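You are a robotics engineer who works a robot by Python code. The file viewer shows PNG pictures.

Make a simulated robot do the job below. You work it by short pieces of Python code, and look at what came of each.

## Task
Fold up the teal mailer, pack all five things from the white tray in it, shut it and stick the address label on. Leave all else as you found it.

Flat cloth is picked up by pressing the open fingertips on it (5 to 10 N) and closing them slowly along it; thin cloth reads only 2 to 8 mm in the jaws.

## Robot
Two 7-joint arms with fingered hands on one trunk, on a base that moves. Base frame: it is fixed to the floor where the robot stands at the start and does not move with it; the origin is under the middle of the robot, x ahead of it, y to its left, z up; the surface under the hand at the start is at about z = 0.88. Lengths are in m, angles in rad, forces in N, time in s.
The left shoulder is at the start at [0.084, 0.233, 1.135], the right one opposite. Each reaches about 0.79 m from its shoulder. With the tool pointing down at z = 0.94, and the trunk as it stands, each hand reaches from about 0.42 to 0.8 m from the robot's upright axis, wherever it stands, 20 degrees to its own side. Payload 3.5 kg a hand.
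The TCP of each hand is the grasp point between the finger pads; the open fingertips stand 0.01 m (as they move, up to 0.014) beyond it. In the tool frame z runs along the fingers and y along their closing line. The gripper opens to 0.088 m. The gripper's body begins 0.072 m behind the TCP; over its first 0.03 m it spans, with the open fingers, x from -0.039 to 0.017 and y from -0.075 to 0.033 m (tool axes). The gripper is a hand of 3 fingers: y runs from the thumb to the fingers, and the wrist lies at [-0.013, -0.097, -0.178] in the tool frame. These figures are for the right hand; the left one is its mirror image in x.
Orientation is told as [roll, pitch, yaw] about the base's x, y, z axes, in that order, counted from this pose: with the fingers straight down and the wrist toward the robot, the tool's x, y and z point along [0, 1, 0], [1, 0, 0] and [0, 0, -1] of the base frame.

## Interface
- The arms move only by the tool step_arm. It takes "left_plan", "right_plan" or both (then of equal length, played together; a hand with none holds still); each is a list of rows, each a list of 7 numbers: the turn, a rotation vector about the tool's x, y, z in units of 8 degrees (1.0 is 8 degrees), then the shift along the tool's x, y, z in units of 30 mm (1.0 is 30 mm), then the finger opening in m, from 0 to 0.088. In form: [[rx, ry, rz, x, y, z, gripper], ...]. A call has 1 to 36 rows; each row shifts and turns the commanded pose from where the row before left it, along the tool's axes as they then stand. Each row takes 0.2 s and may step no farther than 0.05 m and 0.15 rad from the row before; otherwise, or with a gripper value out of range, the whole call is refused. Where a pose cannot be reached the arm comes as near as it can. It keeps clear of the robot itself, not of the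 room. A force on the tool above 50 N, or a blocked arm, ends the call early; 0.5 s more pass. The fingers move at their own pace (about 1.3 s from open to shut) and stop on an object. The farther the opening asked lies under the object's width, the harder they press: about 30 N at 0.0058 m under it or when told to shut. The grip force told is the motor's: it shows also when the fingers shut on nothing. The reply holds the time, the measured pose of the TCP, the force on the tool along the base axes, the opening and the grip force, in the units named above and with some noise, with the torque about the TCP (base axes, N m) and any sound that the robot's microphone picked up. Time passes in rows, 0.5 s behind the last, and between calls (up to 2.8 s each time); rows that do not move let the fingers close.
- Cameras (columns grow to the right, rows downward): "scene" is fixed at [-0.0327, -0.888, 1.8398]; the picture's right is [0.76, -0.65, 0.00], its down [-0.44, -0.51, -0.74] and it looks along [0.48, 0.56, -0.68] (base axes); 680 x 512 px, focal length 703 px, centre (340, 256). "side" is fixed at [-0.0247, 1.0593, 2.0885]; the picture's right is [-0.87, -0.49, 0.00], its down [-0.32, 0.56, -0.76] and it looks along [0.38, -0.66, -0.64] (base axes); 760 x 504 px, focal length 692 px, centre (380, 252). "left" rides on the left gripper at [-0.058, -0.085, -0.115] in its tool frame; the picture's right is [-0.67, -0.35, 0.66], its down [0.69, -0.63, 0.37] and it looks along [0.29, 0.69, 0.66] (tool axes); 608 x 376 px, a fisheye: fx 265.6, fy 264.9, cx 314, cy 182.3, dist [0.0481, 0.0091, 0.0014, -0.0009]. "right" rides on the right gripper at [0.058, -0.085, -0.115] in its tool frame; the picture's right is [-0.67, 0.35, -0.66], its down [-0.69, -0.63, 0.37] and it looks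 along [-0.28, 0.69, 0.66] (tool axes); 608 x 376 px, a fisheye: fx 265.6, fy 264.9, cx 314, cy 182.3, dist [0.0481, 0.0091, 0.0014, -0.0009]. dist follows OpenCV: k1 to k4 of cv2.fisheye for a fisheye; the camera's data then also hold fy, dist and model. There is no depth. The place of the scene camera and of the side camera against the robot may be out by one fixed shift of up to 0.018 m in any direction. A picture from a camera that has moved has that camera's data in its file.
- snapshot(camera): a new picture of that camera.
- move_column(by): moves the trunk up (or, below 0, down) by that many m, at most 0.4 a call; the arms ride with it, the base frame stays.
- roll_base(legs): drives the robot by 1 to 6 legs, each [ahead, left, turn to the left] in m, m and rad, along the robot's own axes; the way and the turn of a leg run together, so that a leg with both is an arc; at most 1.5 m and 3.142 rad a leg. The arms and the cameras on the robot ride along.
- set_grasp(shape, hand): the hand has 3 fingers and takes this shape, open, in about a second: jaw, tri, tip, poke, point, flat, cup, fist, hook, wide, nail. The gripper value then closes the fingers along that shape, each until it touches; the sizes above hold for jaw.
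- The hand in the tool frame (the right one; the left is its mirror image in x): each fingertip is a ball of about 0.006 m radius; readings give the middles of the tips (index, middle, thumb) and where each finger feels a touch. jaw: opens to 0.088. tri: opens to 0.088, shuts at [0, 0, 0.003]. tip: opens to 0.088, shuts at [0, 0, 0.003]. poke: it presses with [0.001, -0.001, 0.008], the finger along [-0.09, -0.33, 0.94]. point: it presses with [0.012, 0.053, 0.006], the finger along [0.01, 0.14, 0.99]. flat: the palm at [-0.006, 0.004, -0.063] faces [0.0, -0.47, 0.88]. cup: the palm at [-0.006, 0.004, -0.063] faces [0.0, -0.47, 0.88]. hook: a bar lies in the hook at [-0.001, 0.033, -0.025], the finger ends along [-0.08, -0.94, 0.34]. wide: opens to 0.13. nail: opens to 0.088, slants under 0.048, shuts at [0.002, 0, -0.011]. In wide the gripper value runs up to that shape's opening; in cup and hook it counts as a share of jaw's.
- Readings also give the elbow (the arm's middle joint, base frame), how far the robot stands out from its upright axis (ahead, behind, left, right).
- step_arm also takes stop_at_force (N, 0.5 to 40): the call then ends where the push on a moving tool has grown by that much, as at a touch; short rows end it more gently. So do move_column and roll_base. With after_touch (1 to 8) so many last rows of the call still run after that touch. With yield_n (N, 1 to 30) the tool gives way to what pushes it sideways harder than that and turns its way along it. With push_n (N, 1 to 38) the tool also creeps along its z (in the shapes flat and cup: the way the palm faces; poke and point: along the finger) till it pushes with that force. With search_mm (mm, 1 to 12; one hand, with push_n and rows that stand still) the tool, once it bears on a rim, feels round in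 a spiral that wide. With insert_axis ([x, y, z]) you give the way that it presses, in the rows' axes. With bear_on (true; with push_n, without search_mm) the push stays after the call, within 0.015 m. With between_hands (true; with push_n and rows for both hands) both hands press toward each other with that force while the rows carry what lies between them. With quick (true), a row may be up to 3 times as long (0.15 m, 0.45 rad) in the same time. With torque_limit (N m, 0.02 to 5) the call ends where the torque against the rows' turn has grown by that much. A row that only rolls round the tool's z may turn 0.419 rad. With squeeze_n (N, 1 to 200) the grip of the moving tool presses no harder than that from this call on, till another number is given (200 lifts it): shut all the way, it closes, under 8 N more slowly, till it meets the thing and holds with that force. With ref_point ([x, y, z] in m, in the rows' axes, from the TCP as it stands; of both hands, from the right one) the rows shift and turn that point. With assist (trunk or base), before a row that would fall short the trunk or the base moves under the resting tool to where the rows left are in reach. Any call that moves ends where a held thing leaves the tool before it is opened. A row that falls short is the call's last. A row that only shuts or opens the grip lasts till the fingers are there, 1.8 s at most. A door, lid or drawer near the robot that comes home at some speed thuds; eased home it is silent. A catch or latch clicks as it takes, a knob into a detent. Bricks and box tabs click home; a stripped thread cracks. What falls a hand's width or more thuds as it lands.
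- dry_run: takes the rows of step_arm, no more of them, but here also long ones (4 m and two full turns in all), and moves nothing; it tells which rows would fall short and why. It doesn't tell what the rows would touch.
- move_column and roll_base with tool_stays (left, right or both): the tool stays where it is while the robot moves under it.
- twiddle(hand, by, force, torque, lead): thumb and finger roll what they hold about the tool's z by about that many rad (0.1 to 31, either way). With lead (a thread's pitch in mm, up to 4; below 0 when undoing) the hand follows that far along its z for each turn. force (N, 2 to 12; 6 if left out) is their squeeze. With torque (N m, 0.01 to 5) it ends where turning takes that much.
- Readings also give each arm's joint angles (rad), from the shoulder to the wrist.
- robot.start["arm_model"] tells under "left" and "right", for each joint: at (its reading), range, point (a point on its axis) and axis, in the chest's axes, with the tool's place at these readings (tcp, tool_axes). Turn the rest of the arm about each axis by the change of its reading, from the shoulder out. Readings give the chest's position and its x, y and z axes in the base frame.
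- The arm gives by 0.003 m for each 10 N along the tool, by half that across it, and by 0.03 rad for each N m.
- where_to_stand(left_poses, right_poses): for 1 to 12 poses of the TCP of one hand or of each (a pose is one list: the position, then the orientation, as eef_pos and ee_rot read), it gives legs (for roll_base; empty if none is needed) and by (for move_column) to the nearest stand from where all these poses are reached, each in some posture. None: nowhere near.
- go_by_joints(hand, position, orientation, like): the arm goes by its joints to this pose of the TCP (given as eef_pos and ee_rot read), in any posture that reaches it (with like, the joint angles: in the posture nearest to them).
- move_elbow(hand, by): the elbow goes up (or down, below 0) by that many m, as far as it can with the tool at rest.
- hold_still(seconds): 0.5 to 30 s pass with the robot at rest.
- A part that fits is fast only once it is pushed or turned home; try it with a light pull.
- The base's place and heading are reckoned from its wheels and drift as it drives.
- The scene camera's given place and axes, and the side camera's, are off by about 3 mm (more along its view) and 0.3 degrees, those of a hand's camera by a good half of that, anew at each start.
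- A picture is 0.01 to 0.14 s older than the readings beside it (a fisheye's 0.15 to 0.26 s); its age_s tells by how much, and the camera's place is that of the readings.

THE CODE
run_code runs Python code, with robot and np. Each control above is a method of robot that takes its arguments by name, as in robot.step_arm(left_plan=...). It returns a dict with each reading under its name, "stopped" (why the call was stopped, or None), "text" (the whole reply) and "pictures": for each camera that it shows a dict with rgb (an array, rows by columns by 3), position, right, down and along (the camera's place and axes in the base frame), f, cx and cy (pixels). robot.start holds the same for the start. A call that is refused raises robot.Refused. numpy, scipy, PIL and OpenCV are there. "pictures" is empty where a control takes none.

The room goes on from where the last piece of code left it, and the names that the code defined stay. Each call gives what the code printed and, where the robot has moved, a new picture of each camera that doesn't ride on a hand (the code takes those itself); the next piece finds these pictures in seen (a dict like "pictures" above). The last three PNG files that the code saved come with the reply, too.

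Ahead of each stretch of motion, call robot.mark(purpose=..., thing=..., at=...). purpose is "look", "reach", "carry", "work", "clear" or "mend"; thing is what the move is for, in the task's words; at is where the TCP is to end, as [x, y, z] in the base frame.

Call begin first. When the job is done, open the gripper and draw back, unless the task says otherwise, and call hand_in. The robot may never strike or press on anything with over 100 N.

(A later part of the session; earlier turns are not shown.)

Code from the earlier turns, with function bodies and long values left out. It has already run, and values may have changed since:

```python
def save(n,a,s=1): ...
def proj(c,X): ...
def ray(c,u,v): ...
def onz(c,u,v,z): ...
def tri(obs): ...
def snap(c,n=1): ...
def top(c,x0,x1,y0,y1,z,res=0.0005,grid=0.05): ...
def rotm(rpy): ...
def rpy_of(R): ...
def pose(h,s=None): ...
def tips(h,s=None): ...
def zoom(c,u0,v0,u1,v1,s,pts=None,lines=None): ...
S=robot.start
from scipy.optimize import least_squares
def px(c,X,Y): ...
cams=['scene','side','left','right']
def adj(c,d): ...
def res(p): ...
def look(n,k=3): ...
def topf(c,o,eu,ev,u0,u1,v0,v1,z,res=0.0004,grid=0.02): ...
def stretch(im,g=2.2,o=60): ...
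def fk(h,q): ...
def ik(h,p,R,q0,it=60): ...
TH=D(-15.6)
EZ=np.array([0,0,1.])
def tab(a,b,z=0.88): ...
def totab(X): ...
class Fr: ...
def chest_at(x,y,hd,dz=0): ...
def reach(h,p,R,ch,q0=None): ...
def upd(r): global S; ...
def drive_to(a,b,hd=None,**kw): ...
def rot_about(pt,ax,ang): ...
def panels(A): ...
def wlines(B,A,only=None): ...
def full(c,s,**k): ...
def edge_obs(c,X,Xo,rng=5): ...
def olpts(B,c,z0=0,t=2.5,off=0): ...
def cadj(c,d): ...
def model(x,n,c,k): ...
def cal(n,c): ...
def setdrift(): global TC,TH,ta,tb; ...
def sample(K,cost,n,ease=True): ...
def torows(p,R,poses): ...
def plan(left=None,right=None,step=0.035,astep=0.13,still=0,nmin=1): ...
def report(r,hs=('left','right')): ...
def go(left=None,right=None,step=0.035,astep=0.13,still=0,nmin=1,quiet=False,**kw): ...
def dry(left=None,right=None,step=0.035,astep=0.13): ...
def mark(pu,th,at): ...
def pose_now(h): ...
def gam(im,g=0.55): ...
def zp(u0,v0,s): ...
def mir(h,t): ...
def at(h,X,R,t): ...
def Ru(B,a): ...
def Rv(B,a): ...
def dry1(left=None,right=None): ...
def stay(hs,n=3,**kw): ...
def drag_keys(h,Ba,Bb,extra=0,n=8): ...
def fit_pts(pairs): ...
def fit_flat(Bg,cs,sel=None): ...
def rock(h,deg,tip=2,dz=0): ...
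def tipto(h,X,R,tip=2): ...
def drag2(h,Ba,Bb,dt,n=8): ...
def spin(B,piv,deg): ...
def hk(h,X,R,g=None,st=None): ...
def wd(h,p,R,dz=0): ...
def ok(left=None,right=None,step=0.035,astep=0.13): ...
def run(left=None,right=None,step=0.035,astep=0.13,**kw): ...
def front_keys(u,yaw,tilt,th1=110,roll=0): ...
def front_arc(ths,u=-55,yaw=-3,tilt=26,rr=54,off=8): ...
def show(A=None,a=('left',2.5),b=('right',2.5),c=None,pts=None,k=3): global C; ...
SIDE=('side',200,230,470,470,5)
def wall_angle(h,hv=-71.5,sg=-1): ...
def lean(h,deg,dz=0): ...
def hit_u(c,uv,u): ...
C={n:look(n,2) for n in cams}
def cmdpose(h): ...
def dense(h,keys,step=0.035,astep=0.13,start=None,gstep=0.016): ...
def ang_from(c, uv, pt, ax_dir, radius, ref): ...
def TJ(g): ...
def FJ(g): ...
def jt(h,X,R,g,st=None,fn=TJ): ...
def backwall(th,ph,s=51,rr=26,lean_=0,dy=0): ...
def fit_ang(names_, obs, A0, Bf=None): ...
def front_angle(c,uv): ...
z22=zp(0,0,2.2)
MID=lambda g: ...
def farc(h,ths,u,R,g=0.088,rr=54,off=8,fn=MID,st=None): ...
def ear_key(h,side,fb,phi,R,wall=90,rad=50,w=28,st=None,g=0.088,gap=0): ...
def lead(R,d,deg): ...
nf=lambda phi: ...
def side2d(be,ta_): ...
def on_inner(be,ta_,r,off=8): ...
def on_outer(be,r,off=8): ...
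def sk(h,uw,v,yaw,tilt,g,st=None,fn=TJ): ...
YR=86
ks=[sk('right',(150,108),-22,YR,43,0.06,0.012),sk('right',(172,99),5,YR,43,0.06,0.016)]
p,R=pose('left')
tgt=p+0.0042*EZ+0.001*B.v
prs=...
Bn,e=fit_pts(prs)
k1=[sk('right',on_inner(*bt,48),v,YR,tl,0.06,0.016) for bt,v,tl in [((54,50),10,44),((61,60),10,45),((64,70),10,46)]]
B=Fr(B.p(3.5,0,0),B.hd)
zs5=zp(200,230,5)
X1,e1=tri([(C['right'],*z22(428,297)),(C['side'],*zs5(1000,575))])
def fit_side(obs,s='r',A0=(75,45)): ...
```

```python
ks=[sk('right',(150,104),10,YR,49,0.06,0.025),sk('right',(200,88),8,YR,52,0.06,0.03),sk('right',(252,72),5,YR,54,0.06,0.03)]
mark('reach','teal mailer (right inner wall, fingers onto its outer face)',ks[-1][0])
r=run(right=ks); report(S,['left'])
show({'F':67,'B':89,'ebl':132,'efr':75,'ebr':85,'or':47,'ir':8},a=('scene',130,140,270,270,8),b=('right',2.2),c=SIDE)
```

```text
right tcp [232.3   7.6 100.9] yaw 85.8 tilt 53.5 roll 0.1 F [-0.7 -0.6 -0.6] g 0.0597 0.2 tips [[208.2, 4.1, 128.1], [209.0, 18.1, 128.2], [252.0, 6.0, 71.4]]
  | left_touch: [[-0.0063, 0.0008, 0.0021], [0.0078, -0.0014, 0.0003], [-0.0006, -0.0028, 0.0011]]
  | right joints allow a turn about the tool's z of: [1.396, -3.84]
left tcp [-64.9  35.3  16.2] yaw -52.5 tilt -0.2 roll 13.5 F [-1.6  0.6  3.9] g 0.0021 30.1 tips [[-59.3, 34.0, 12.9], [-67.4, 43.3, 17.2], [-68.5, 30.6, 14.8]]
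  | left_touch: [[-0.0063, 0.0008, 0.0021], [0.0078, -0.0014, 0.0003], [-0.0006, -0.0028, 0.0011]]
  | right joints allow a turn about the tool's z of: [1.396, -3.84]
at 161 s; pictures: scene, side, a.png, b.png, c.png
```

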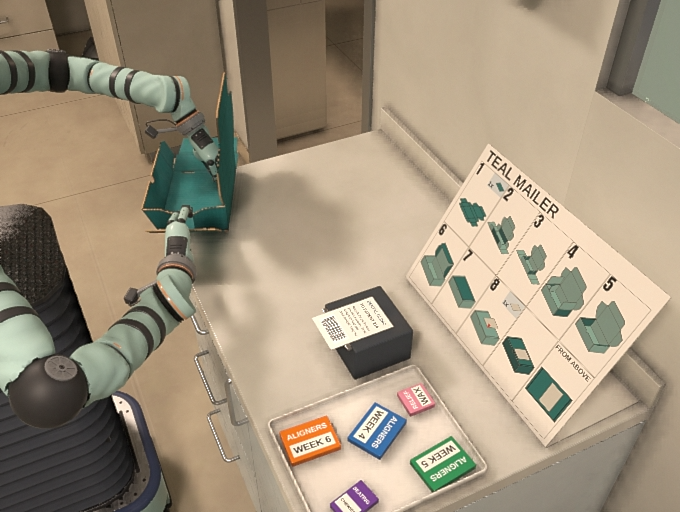

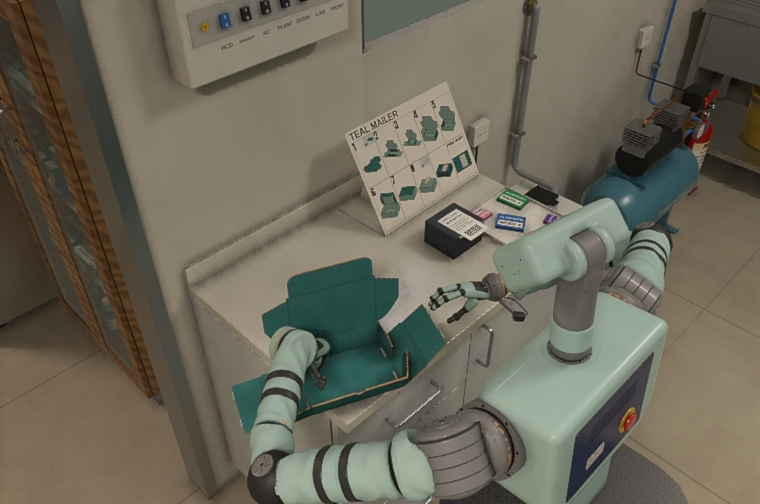

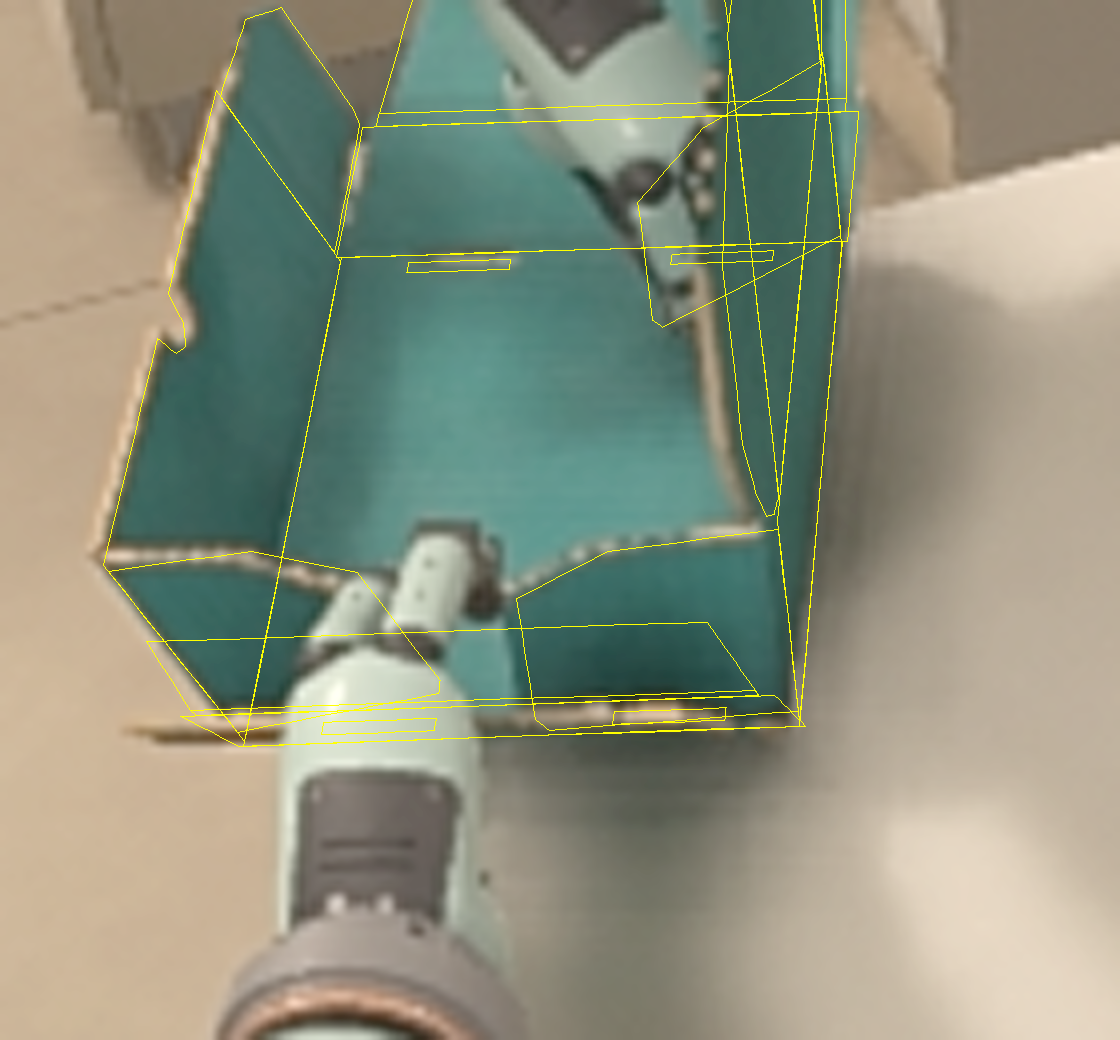

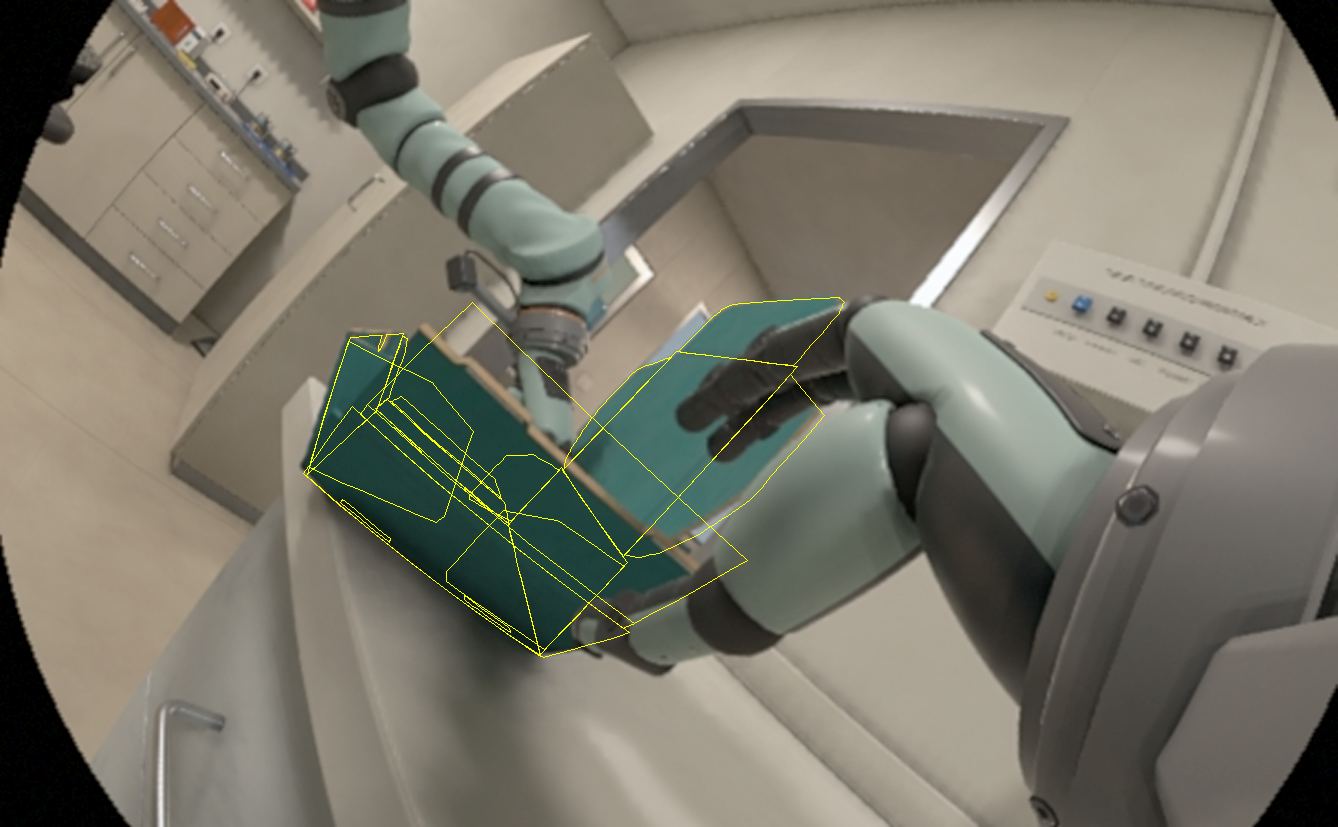

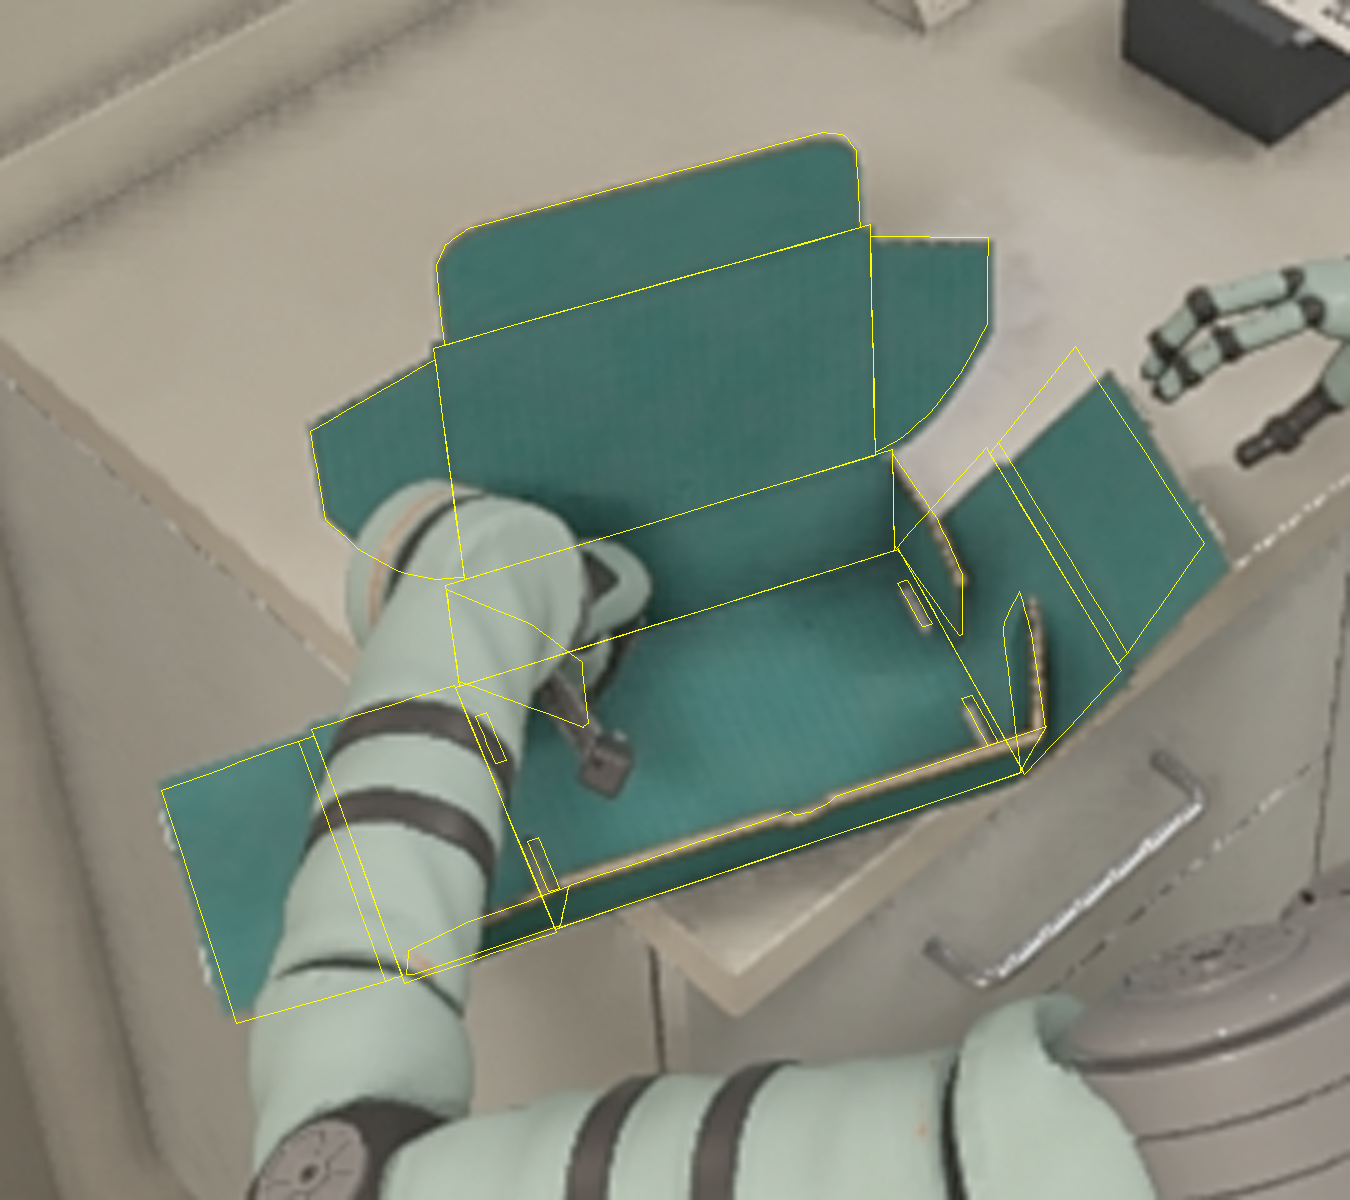

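```python
def fk_(h,uw,v,yaw,tilt,g,st=None): return sk(h,uw,v,yaw,tilt,g,st,fn=FJ)
def two(h,F,T,v,yaw,st=None):
    F=np.array(F,float); T=np.array(T,float); d=F-T; g=np.linalg.norm(d)/1000-0.012; tilt=np.degrees(np.arctan2(d[1],-d[0]))
    return sk(h,T,v,yaw,tilt,float(np.clip(g,0,0.088)),st)
ks=[fk_('right',(226,108),8,88,55,0.054,0.025),fk_('right',(224,78),8,88,56,0.05,0.02),fk_('right',on_inner(42,3,47,13),8,88,56,0.05,0.015)]
ks+=[fk_('right',on_inner(be,t_,47,off),8,88,tl,g,0.02) for be,t_,off,tl,g in [(55,9,11,56,0.052),(69,16,9,56,0.055),(83,23,8,56,0.058),(88,36,8,55,0.06)]]
ks+=[two('right',on_inner(89,52,47),(119,52),8,88,0.015)]
for k in ks: print(B.inv(k[0]+k[1]@FJ(k[2])).round(0),B.inv(k[0]+k[1]@TJ(k[2])).round(0),round(k[2],3))
mark('work','teal mailer (right side wall up, inner wall over)',ks[-1][0])
r=run(right=ks,still=2); report(S,['left'])
show({'F':67,'B':89,'ebl':132,'efr':88,'ebr':90,'or':89,'ir':52},a=('left',2.2),b=('right',2.2),c=SIDE)
```

```text
[226.   8. 108.] [264.   5.  54.] 0.054
[224.   8.  78.] [259.   5.  27.] 0.05
[205.   8.  75.] [239.   5.  23.] 0.05
[180.   8.  99.] [216.   5.  46.] 0.052
[146.   8. 116.] [184.   5.  60.] 0.055
[110.   8. 121.] [149.   5.  63.] 0.058
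[ 89.   8. 118.] [130.   5.  59.] 0.06
[ 75.  12. 110.] [119.   8.  52.] 0.061
right tcp [99.2  7.4 85.7] yaw 87.9 tilt 53.2 roll 0.1 F [ 2.3 -1.   1.8] g 0.0604 0.0 tips [[74.3, 3.9, 112.0], [75.5, 17.1, 112.9], [118.6, 6.6, 56.0]]
  | left_mean force: [0.95, 0.61, 3.05]
  | left_touch: [[-0.006, 0.0007, 0.0029], [0.0081, -0.0011, 0.0009], [-0.0013, -0.0034, 0.0009]]
  | right_mean force: [-2.05, -1.2, 0.79]
  | right_touch: [-, [-0.0074, 0.0361, 0.0099], -]
  | right joints allow a turn about the tool's z of: [1.396, -4.014]
left tcp [-64.9  35.1  16.3] yaw -52.5 tilt -0.3 roll 13.5 F [-0.8  1.4  3.3] g 0.0021 30.3 tips [[-59.3, 33.9, 13.0], [-67.9, 44.5, 17.5], [-68.5, 30.5, 14.9]]
  | left_mean force: [0.95, 0.61, 3.05]
  | left_touch: [[-0.006, 0.0007, 0.0029], [0.0081, -0.0011, 0.0009], [-0.0013, -0.0034, 0.0009]]
  | right_mean force: [-2.05, -1.2, 0.79]
  | right_touch: [-, [-0.0074, 0.0361, 0.0099], -]
  | right joints allow a turn about the tool's z of: [1.396, -4.014]
at 165 s; pictures: scene, side, a.png, b.png, c.png
```

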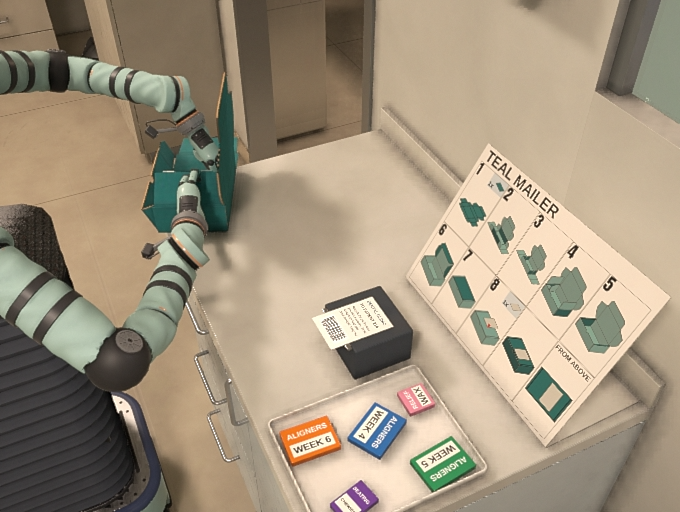

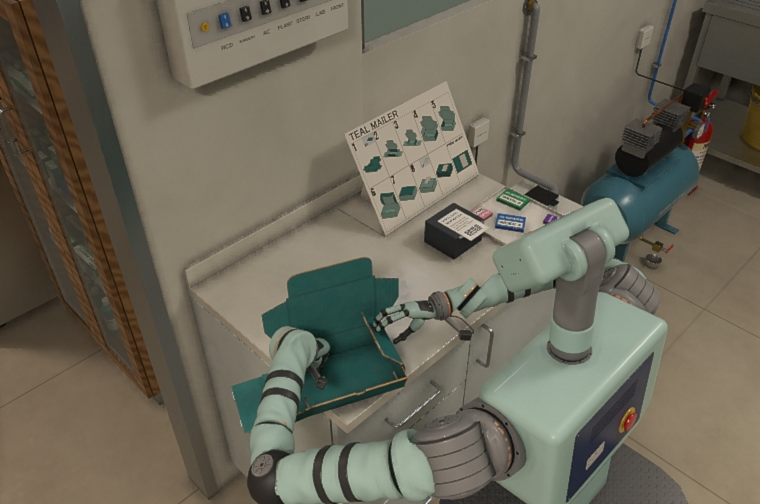

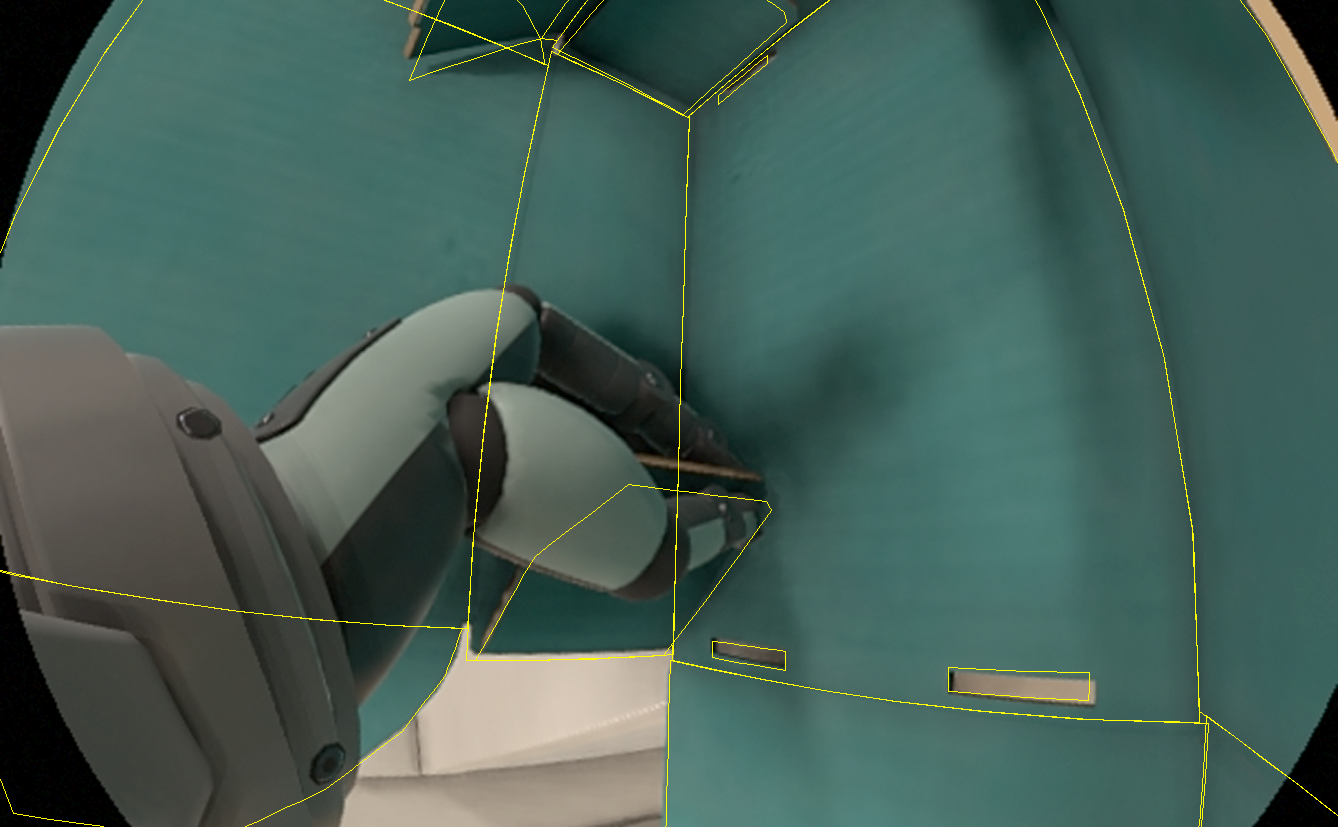

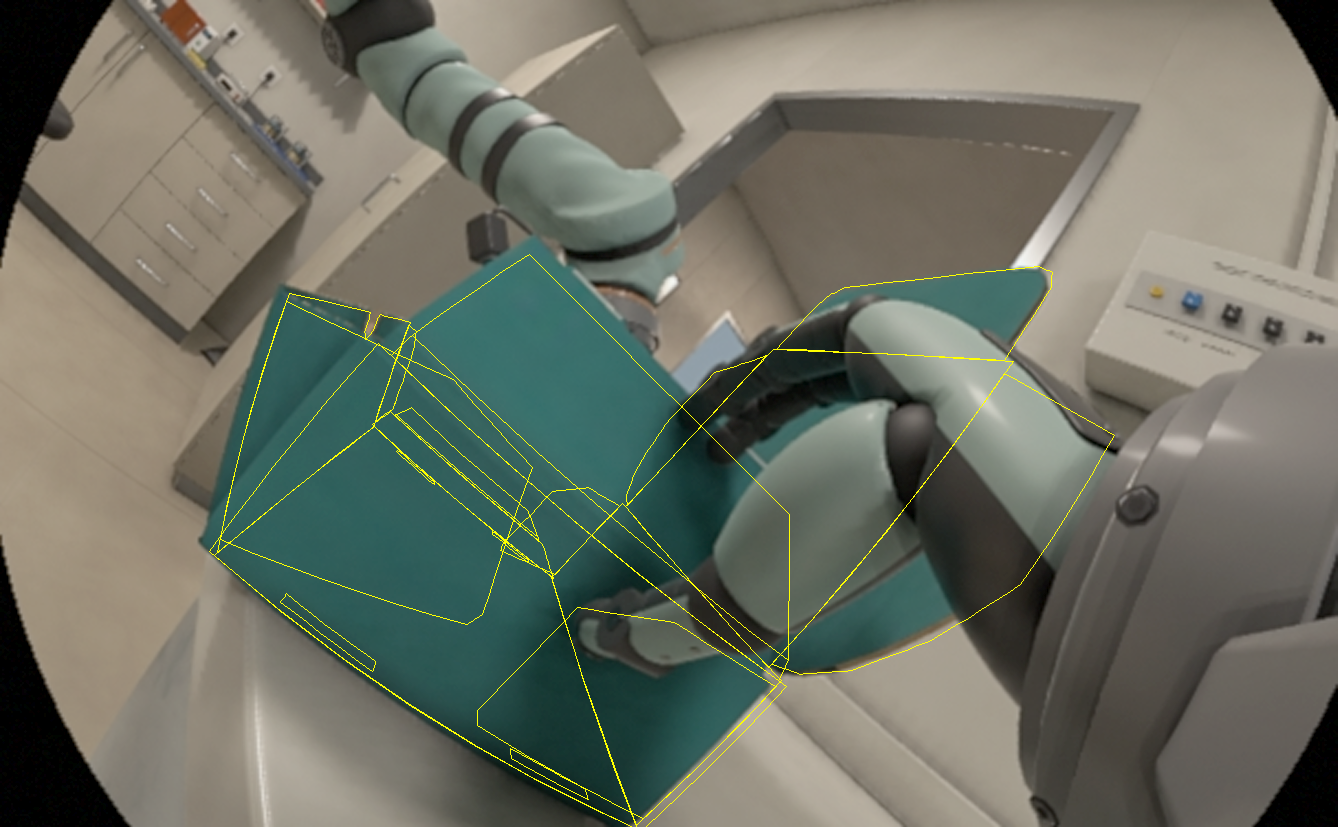

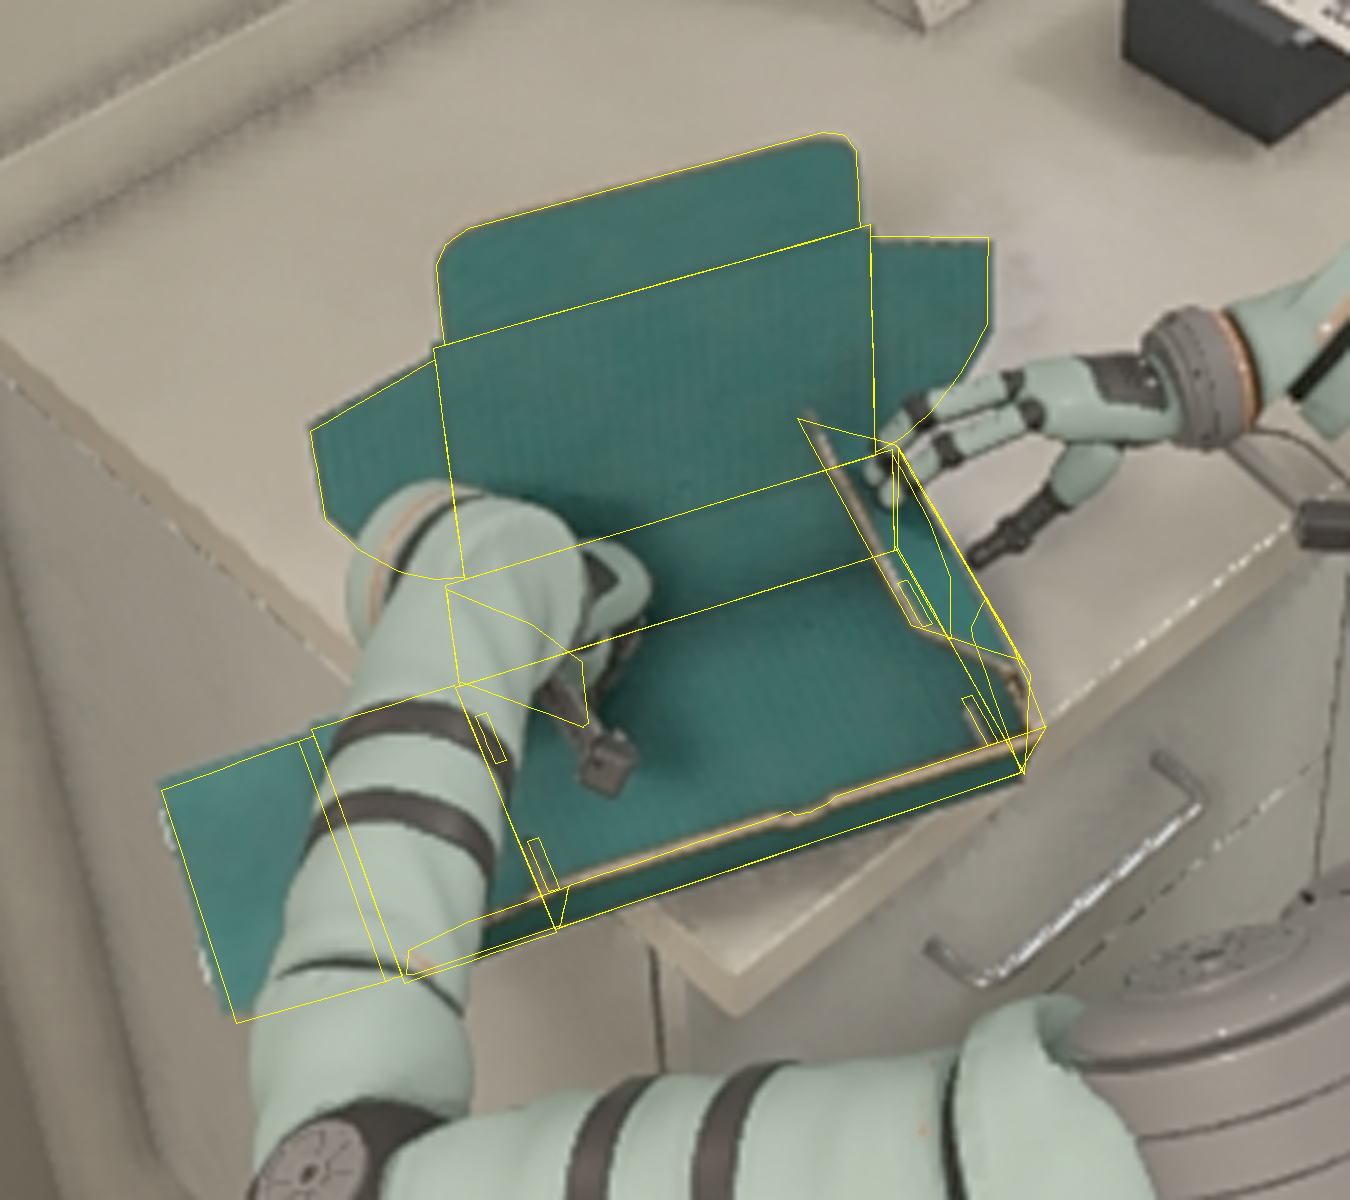

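```python
ks=[two('right',on_inner(90,t_,47)+[-1,0],(116,wt),6,89,0.014) for t_,wt in [(66,50),(80,48),(94,46),(108,44)]]
for k in ks: print(B.inv(k[0]+k[1]@FJ(k[2])).round(0),B.inv(k[0]+k[1]@TJ(k[2])).round(0),round(k[2],3))
mark('work','teal mailer (roll the right inner wall over)',ks[-1][0])
r=run(right=ks,still=2,astep=0.11); report(S,['left'])
show({'F':72,'B':89,'ebl':132,'efr':90,'ebr':90,'or':90,'ir':108},a=('left',2.2),b=('right',2.2),c=SIDE)
```

```text
[ 64.   9. 100.] [116.   6.  50.] 0.06
[58.  9. 89.] [116.   6.  48.] 0.059
[54.  9. 77.] [116.   6.  46.] 0.057
[54.  9. 65.] [116.   6.  44.] 0.053
right tcp [88.8  8.3 71.9] yaw 89.1 tilt 20.7 roll -0.5 F [ 7.  -1.2 31.9] g 0.0555 0.1 tips [[56.4, 3.5, 79.7], [55.9, 17.2, 81.0], [119.1, 8.7, 57.6]]
  | left_mean force: [5.25, 1.02, 2.7]
  | left_touch: [[-0.0062, 0.0008, 0.0019], [0.0096, -0.0008, 0.0001], [-0.001, -0.003, 0.0013]]
  | right_mean force: [-5.6, -6.21, 30.03]
  | right_touch: [[0.0078, 0.035, 0.0099], [-0.0077, 0.0339, 0.0104], -]
  | right joints allow a turn about the tool's z of: [1.92, -2.967]
left tcp [-64.8  34.7  16.6] yaw -52.5 tilt -0.3 roll 13.6 F [-3.5  3.5  2.3] g 0.0021 29.9 tips [[-59.2, 33.4, 13.2], [-68.6, 42.9, 17.1], [-68.4, 30.0, 15.2]]
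  | left_mean force: [5.25, 1.02, 2.7]
  | left_touch: [[-0.0062, 0.0008, 0.0019], [0.0096, -0.0008, 0.0001], [-0.001, -0.003, 0.0013]]
  | right_mean force: [-5.6, -6.21, 30.03]
  | right_touch: [[0.0078, 0.035, 0.0099], [-0.0077, 0.0339, 0.0104], -]
  | right joints allow a turn about the tool's z of: [1.92, -2.967]
at 167 s; pictures: scene, side, a.png, b.png, c.png
```

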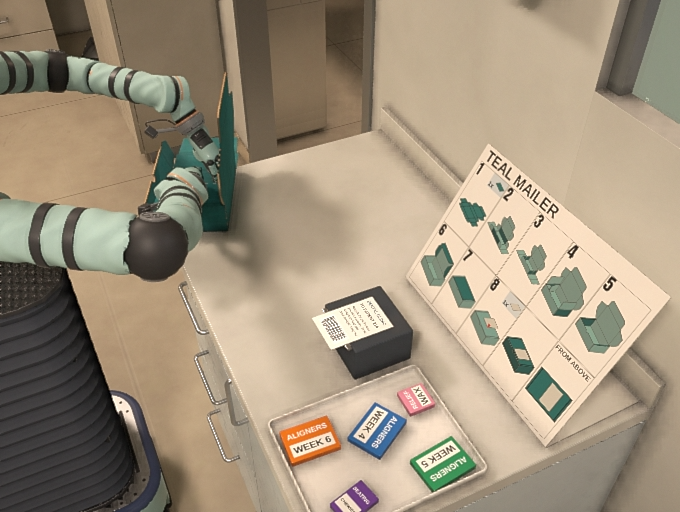

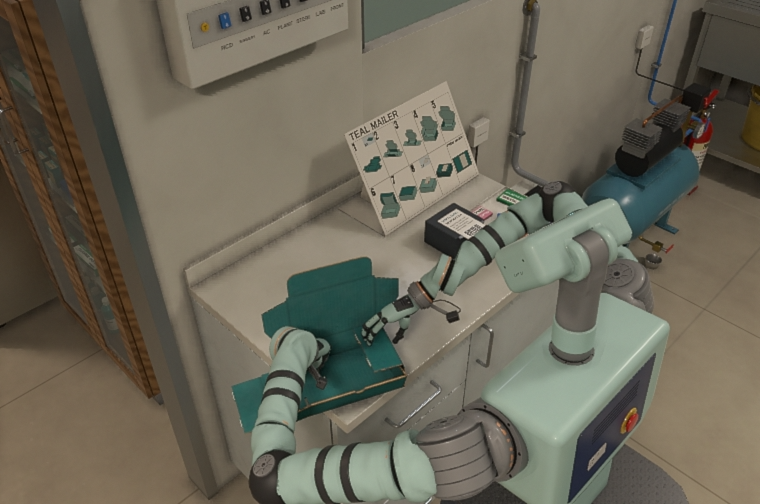

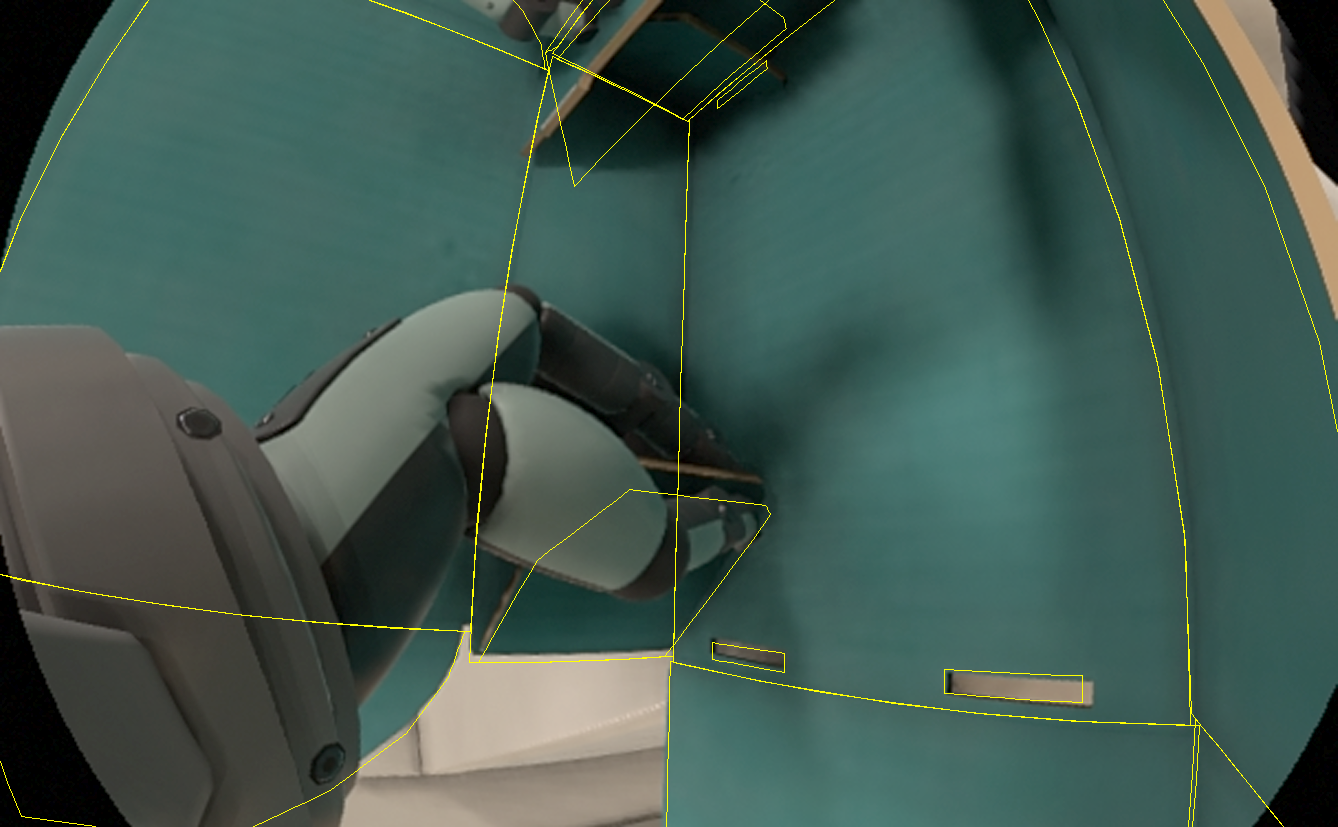

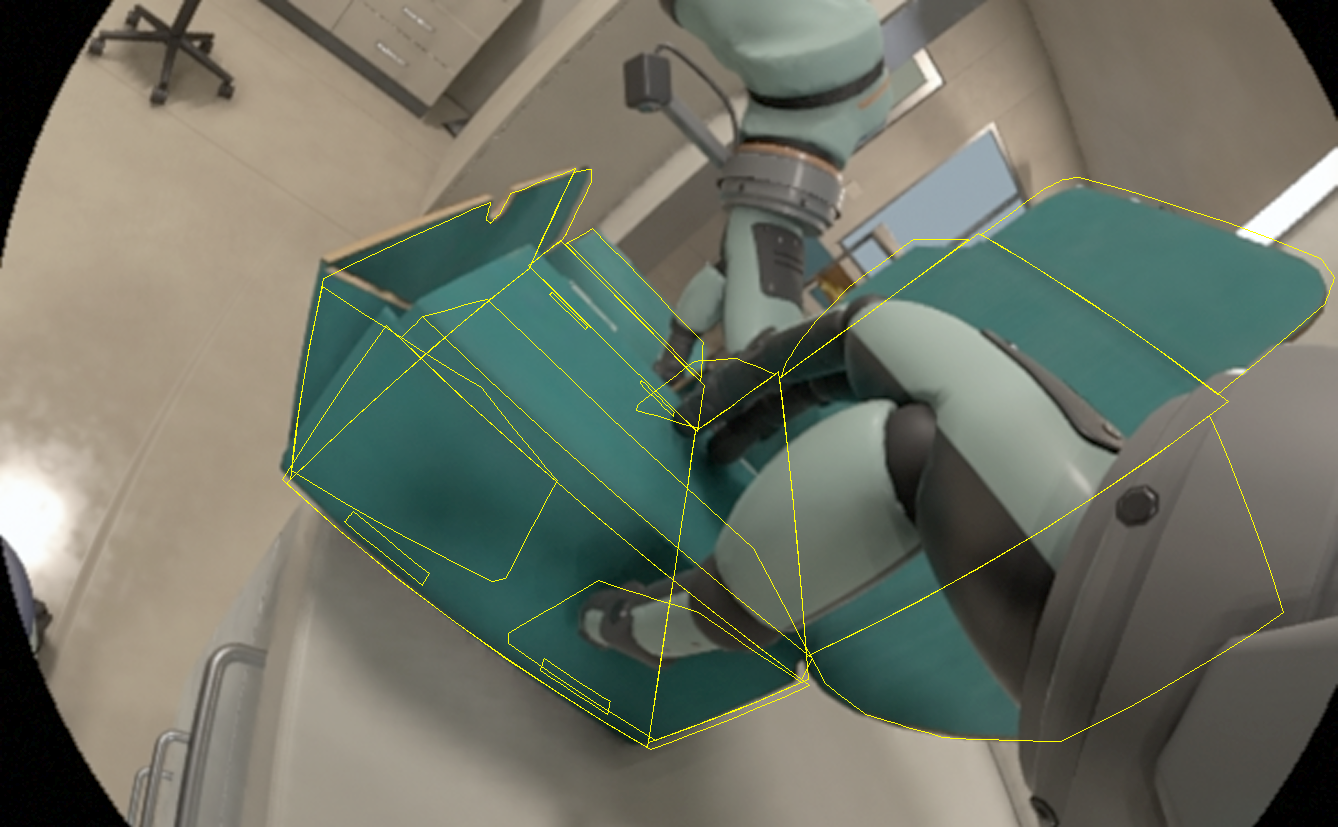

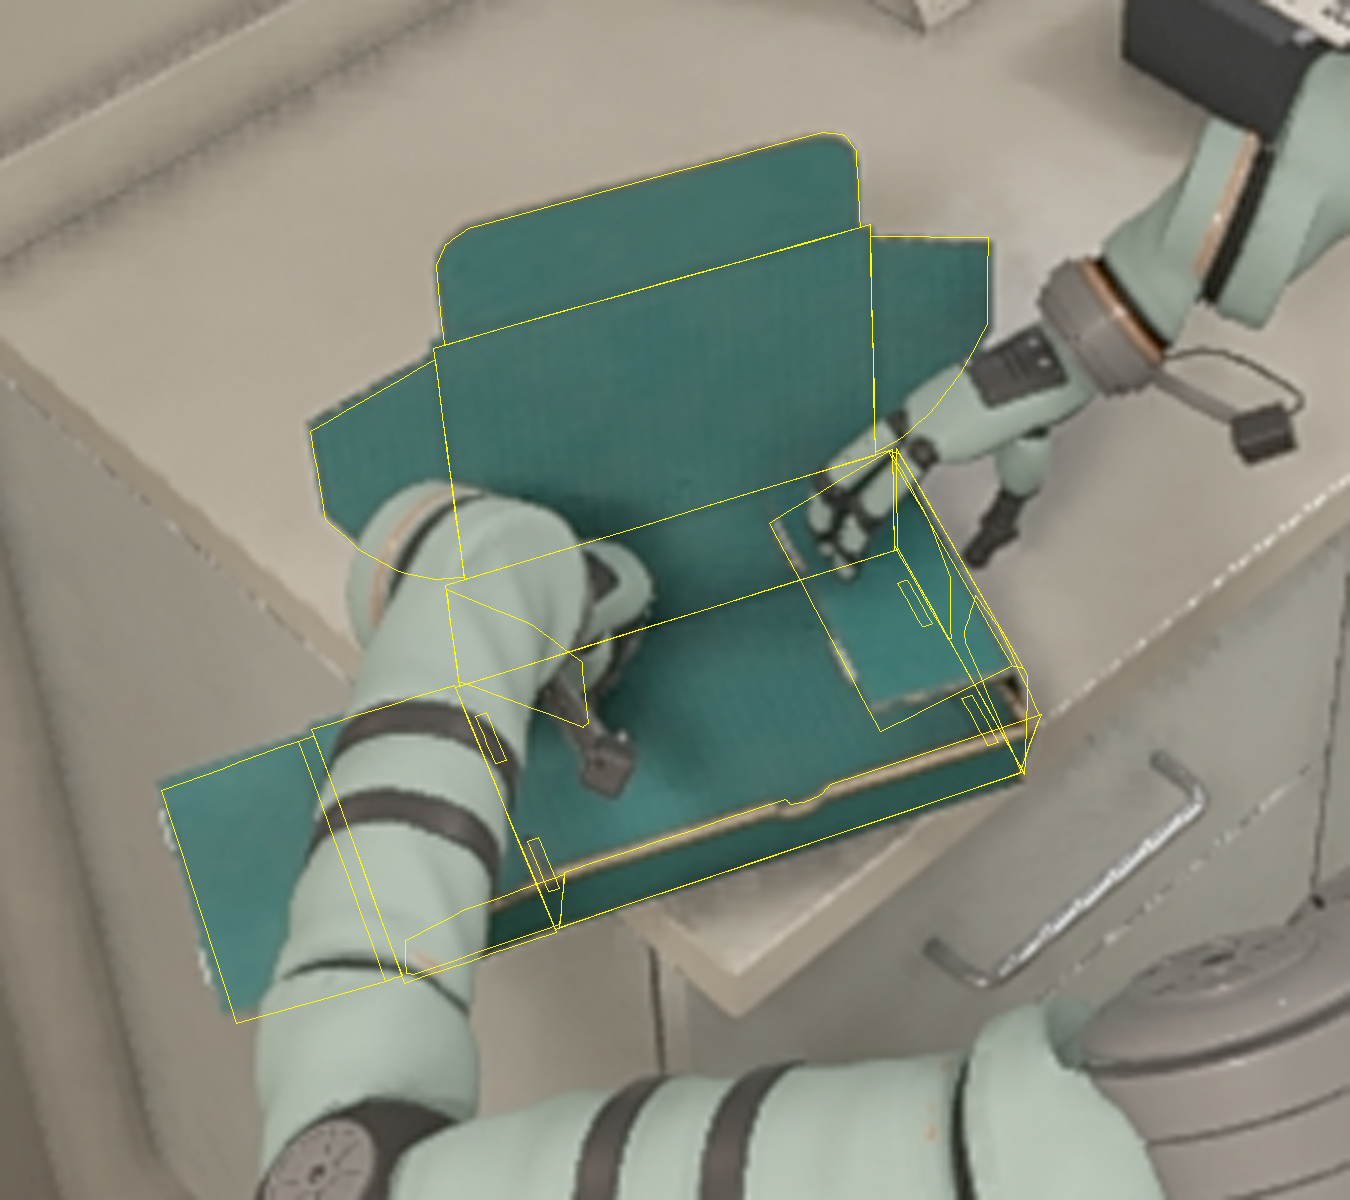

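```python
C={n:look(n,4) for n in cams}
save('a.png',gam(zoom(C['left'],200,0,420,110,6),0.5)); save('b.png',gam(zoom(C['right'],110,60,330,240,6),0.6)); save('c.png',gam(zoom(C['side'],340,320,430,410,13),0.6))
```

```text
at 167 s; pictures: a.png, b.png, c.png
```

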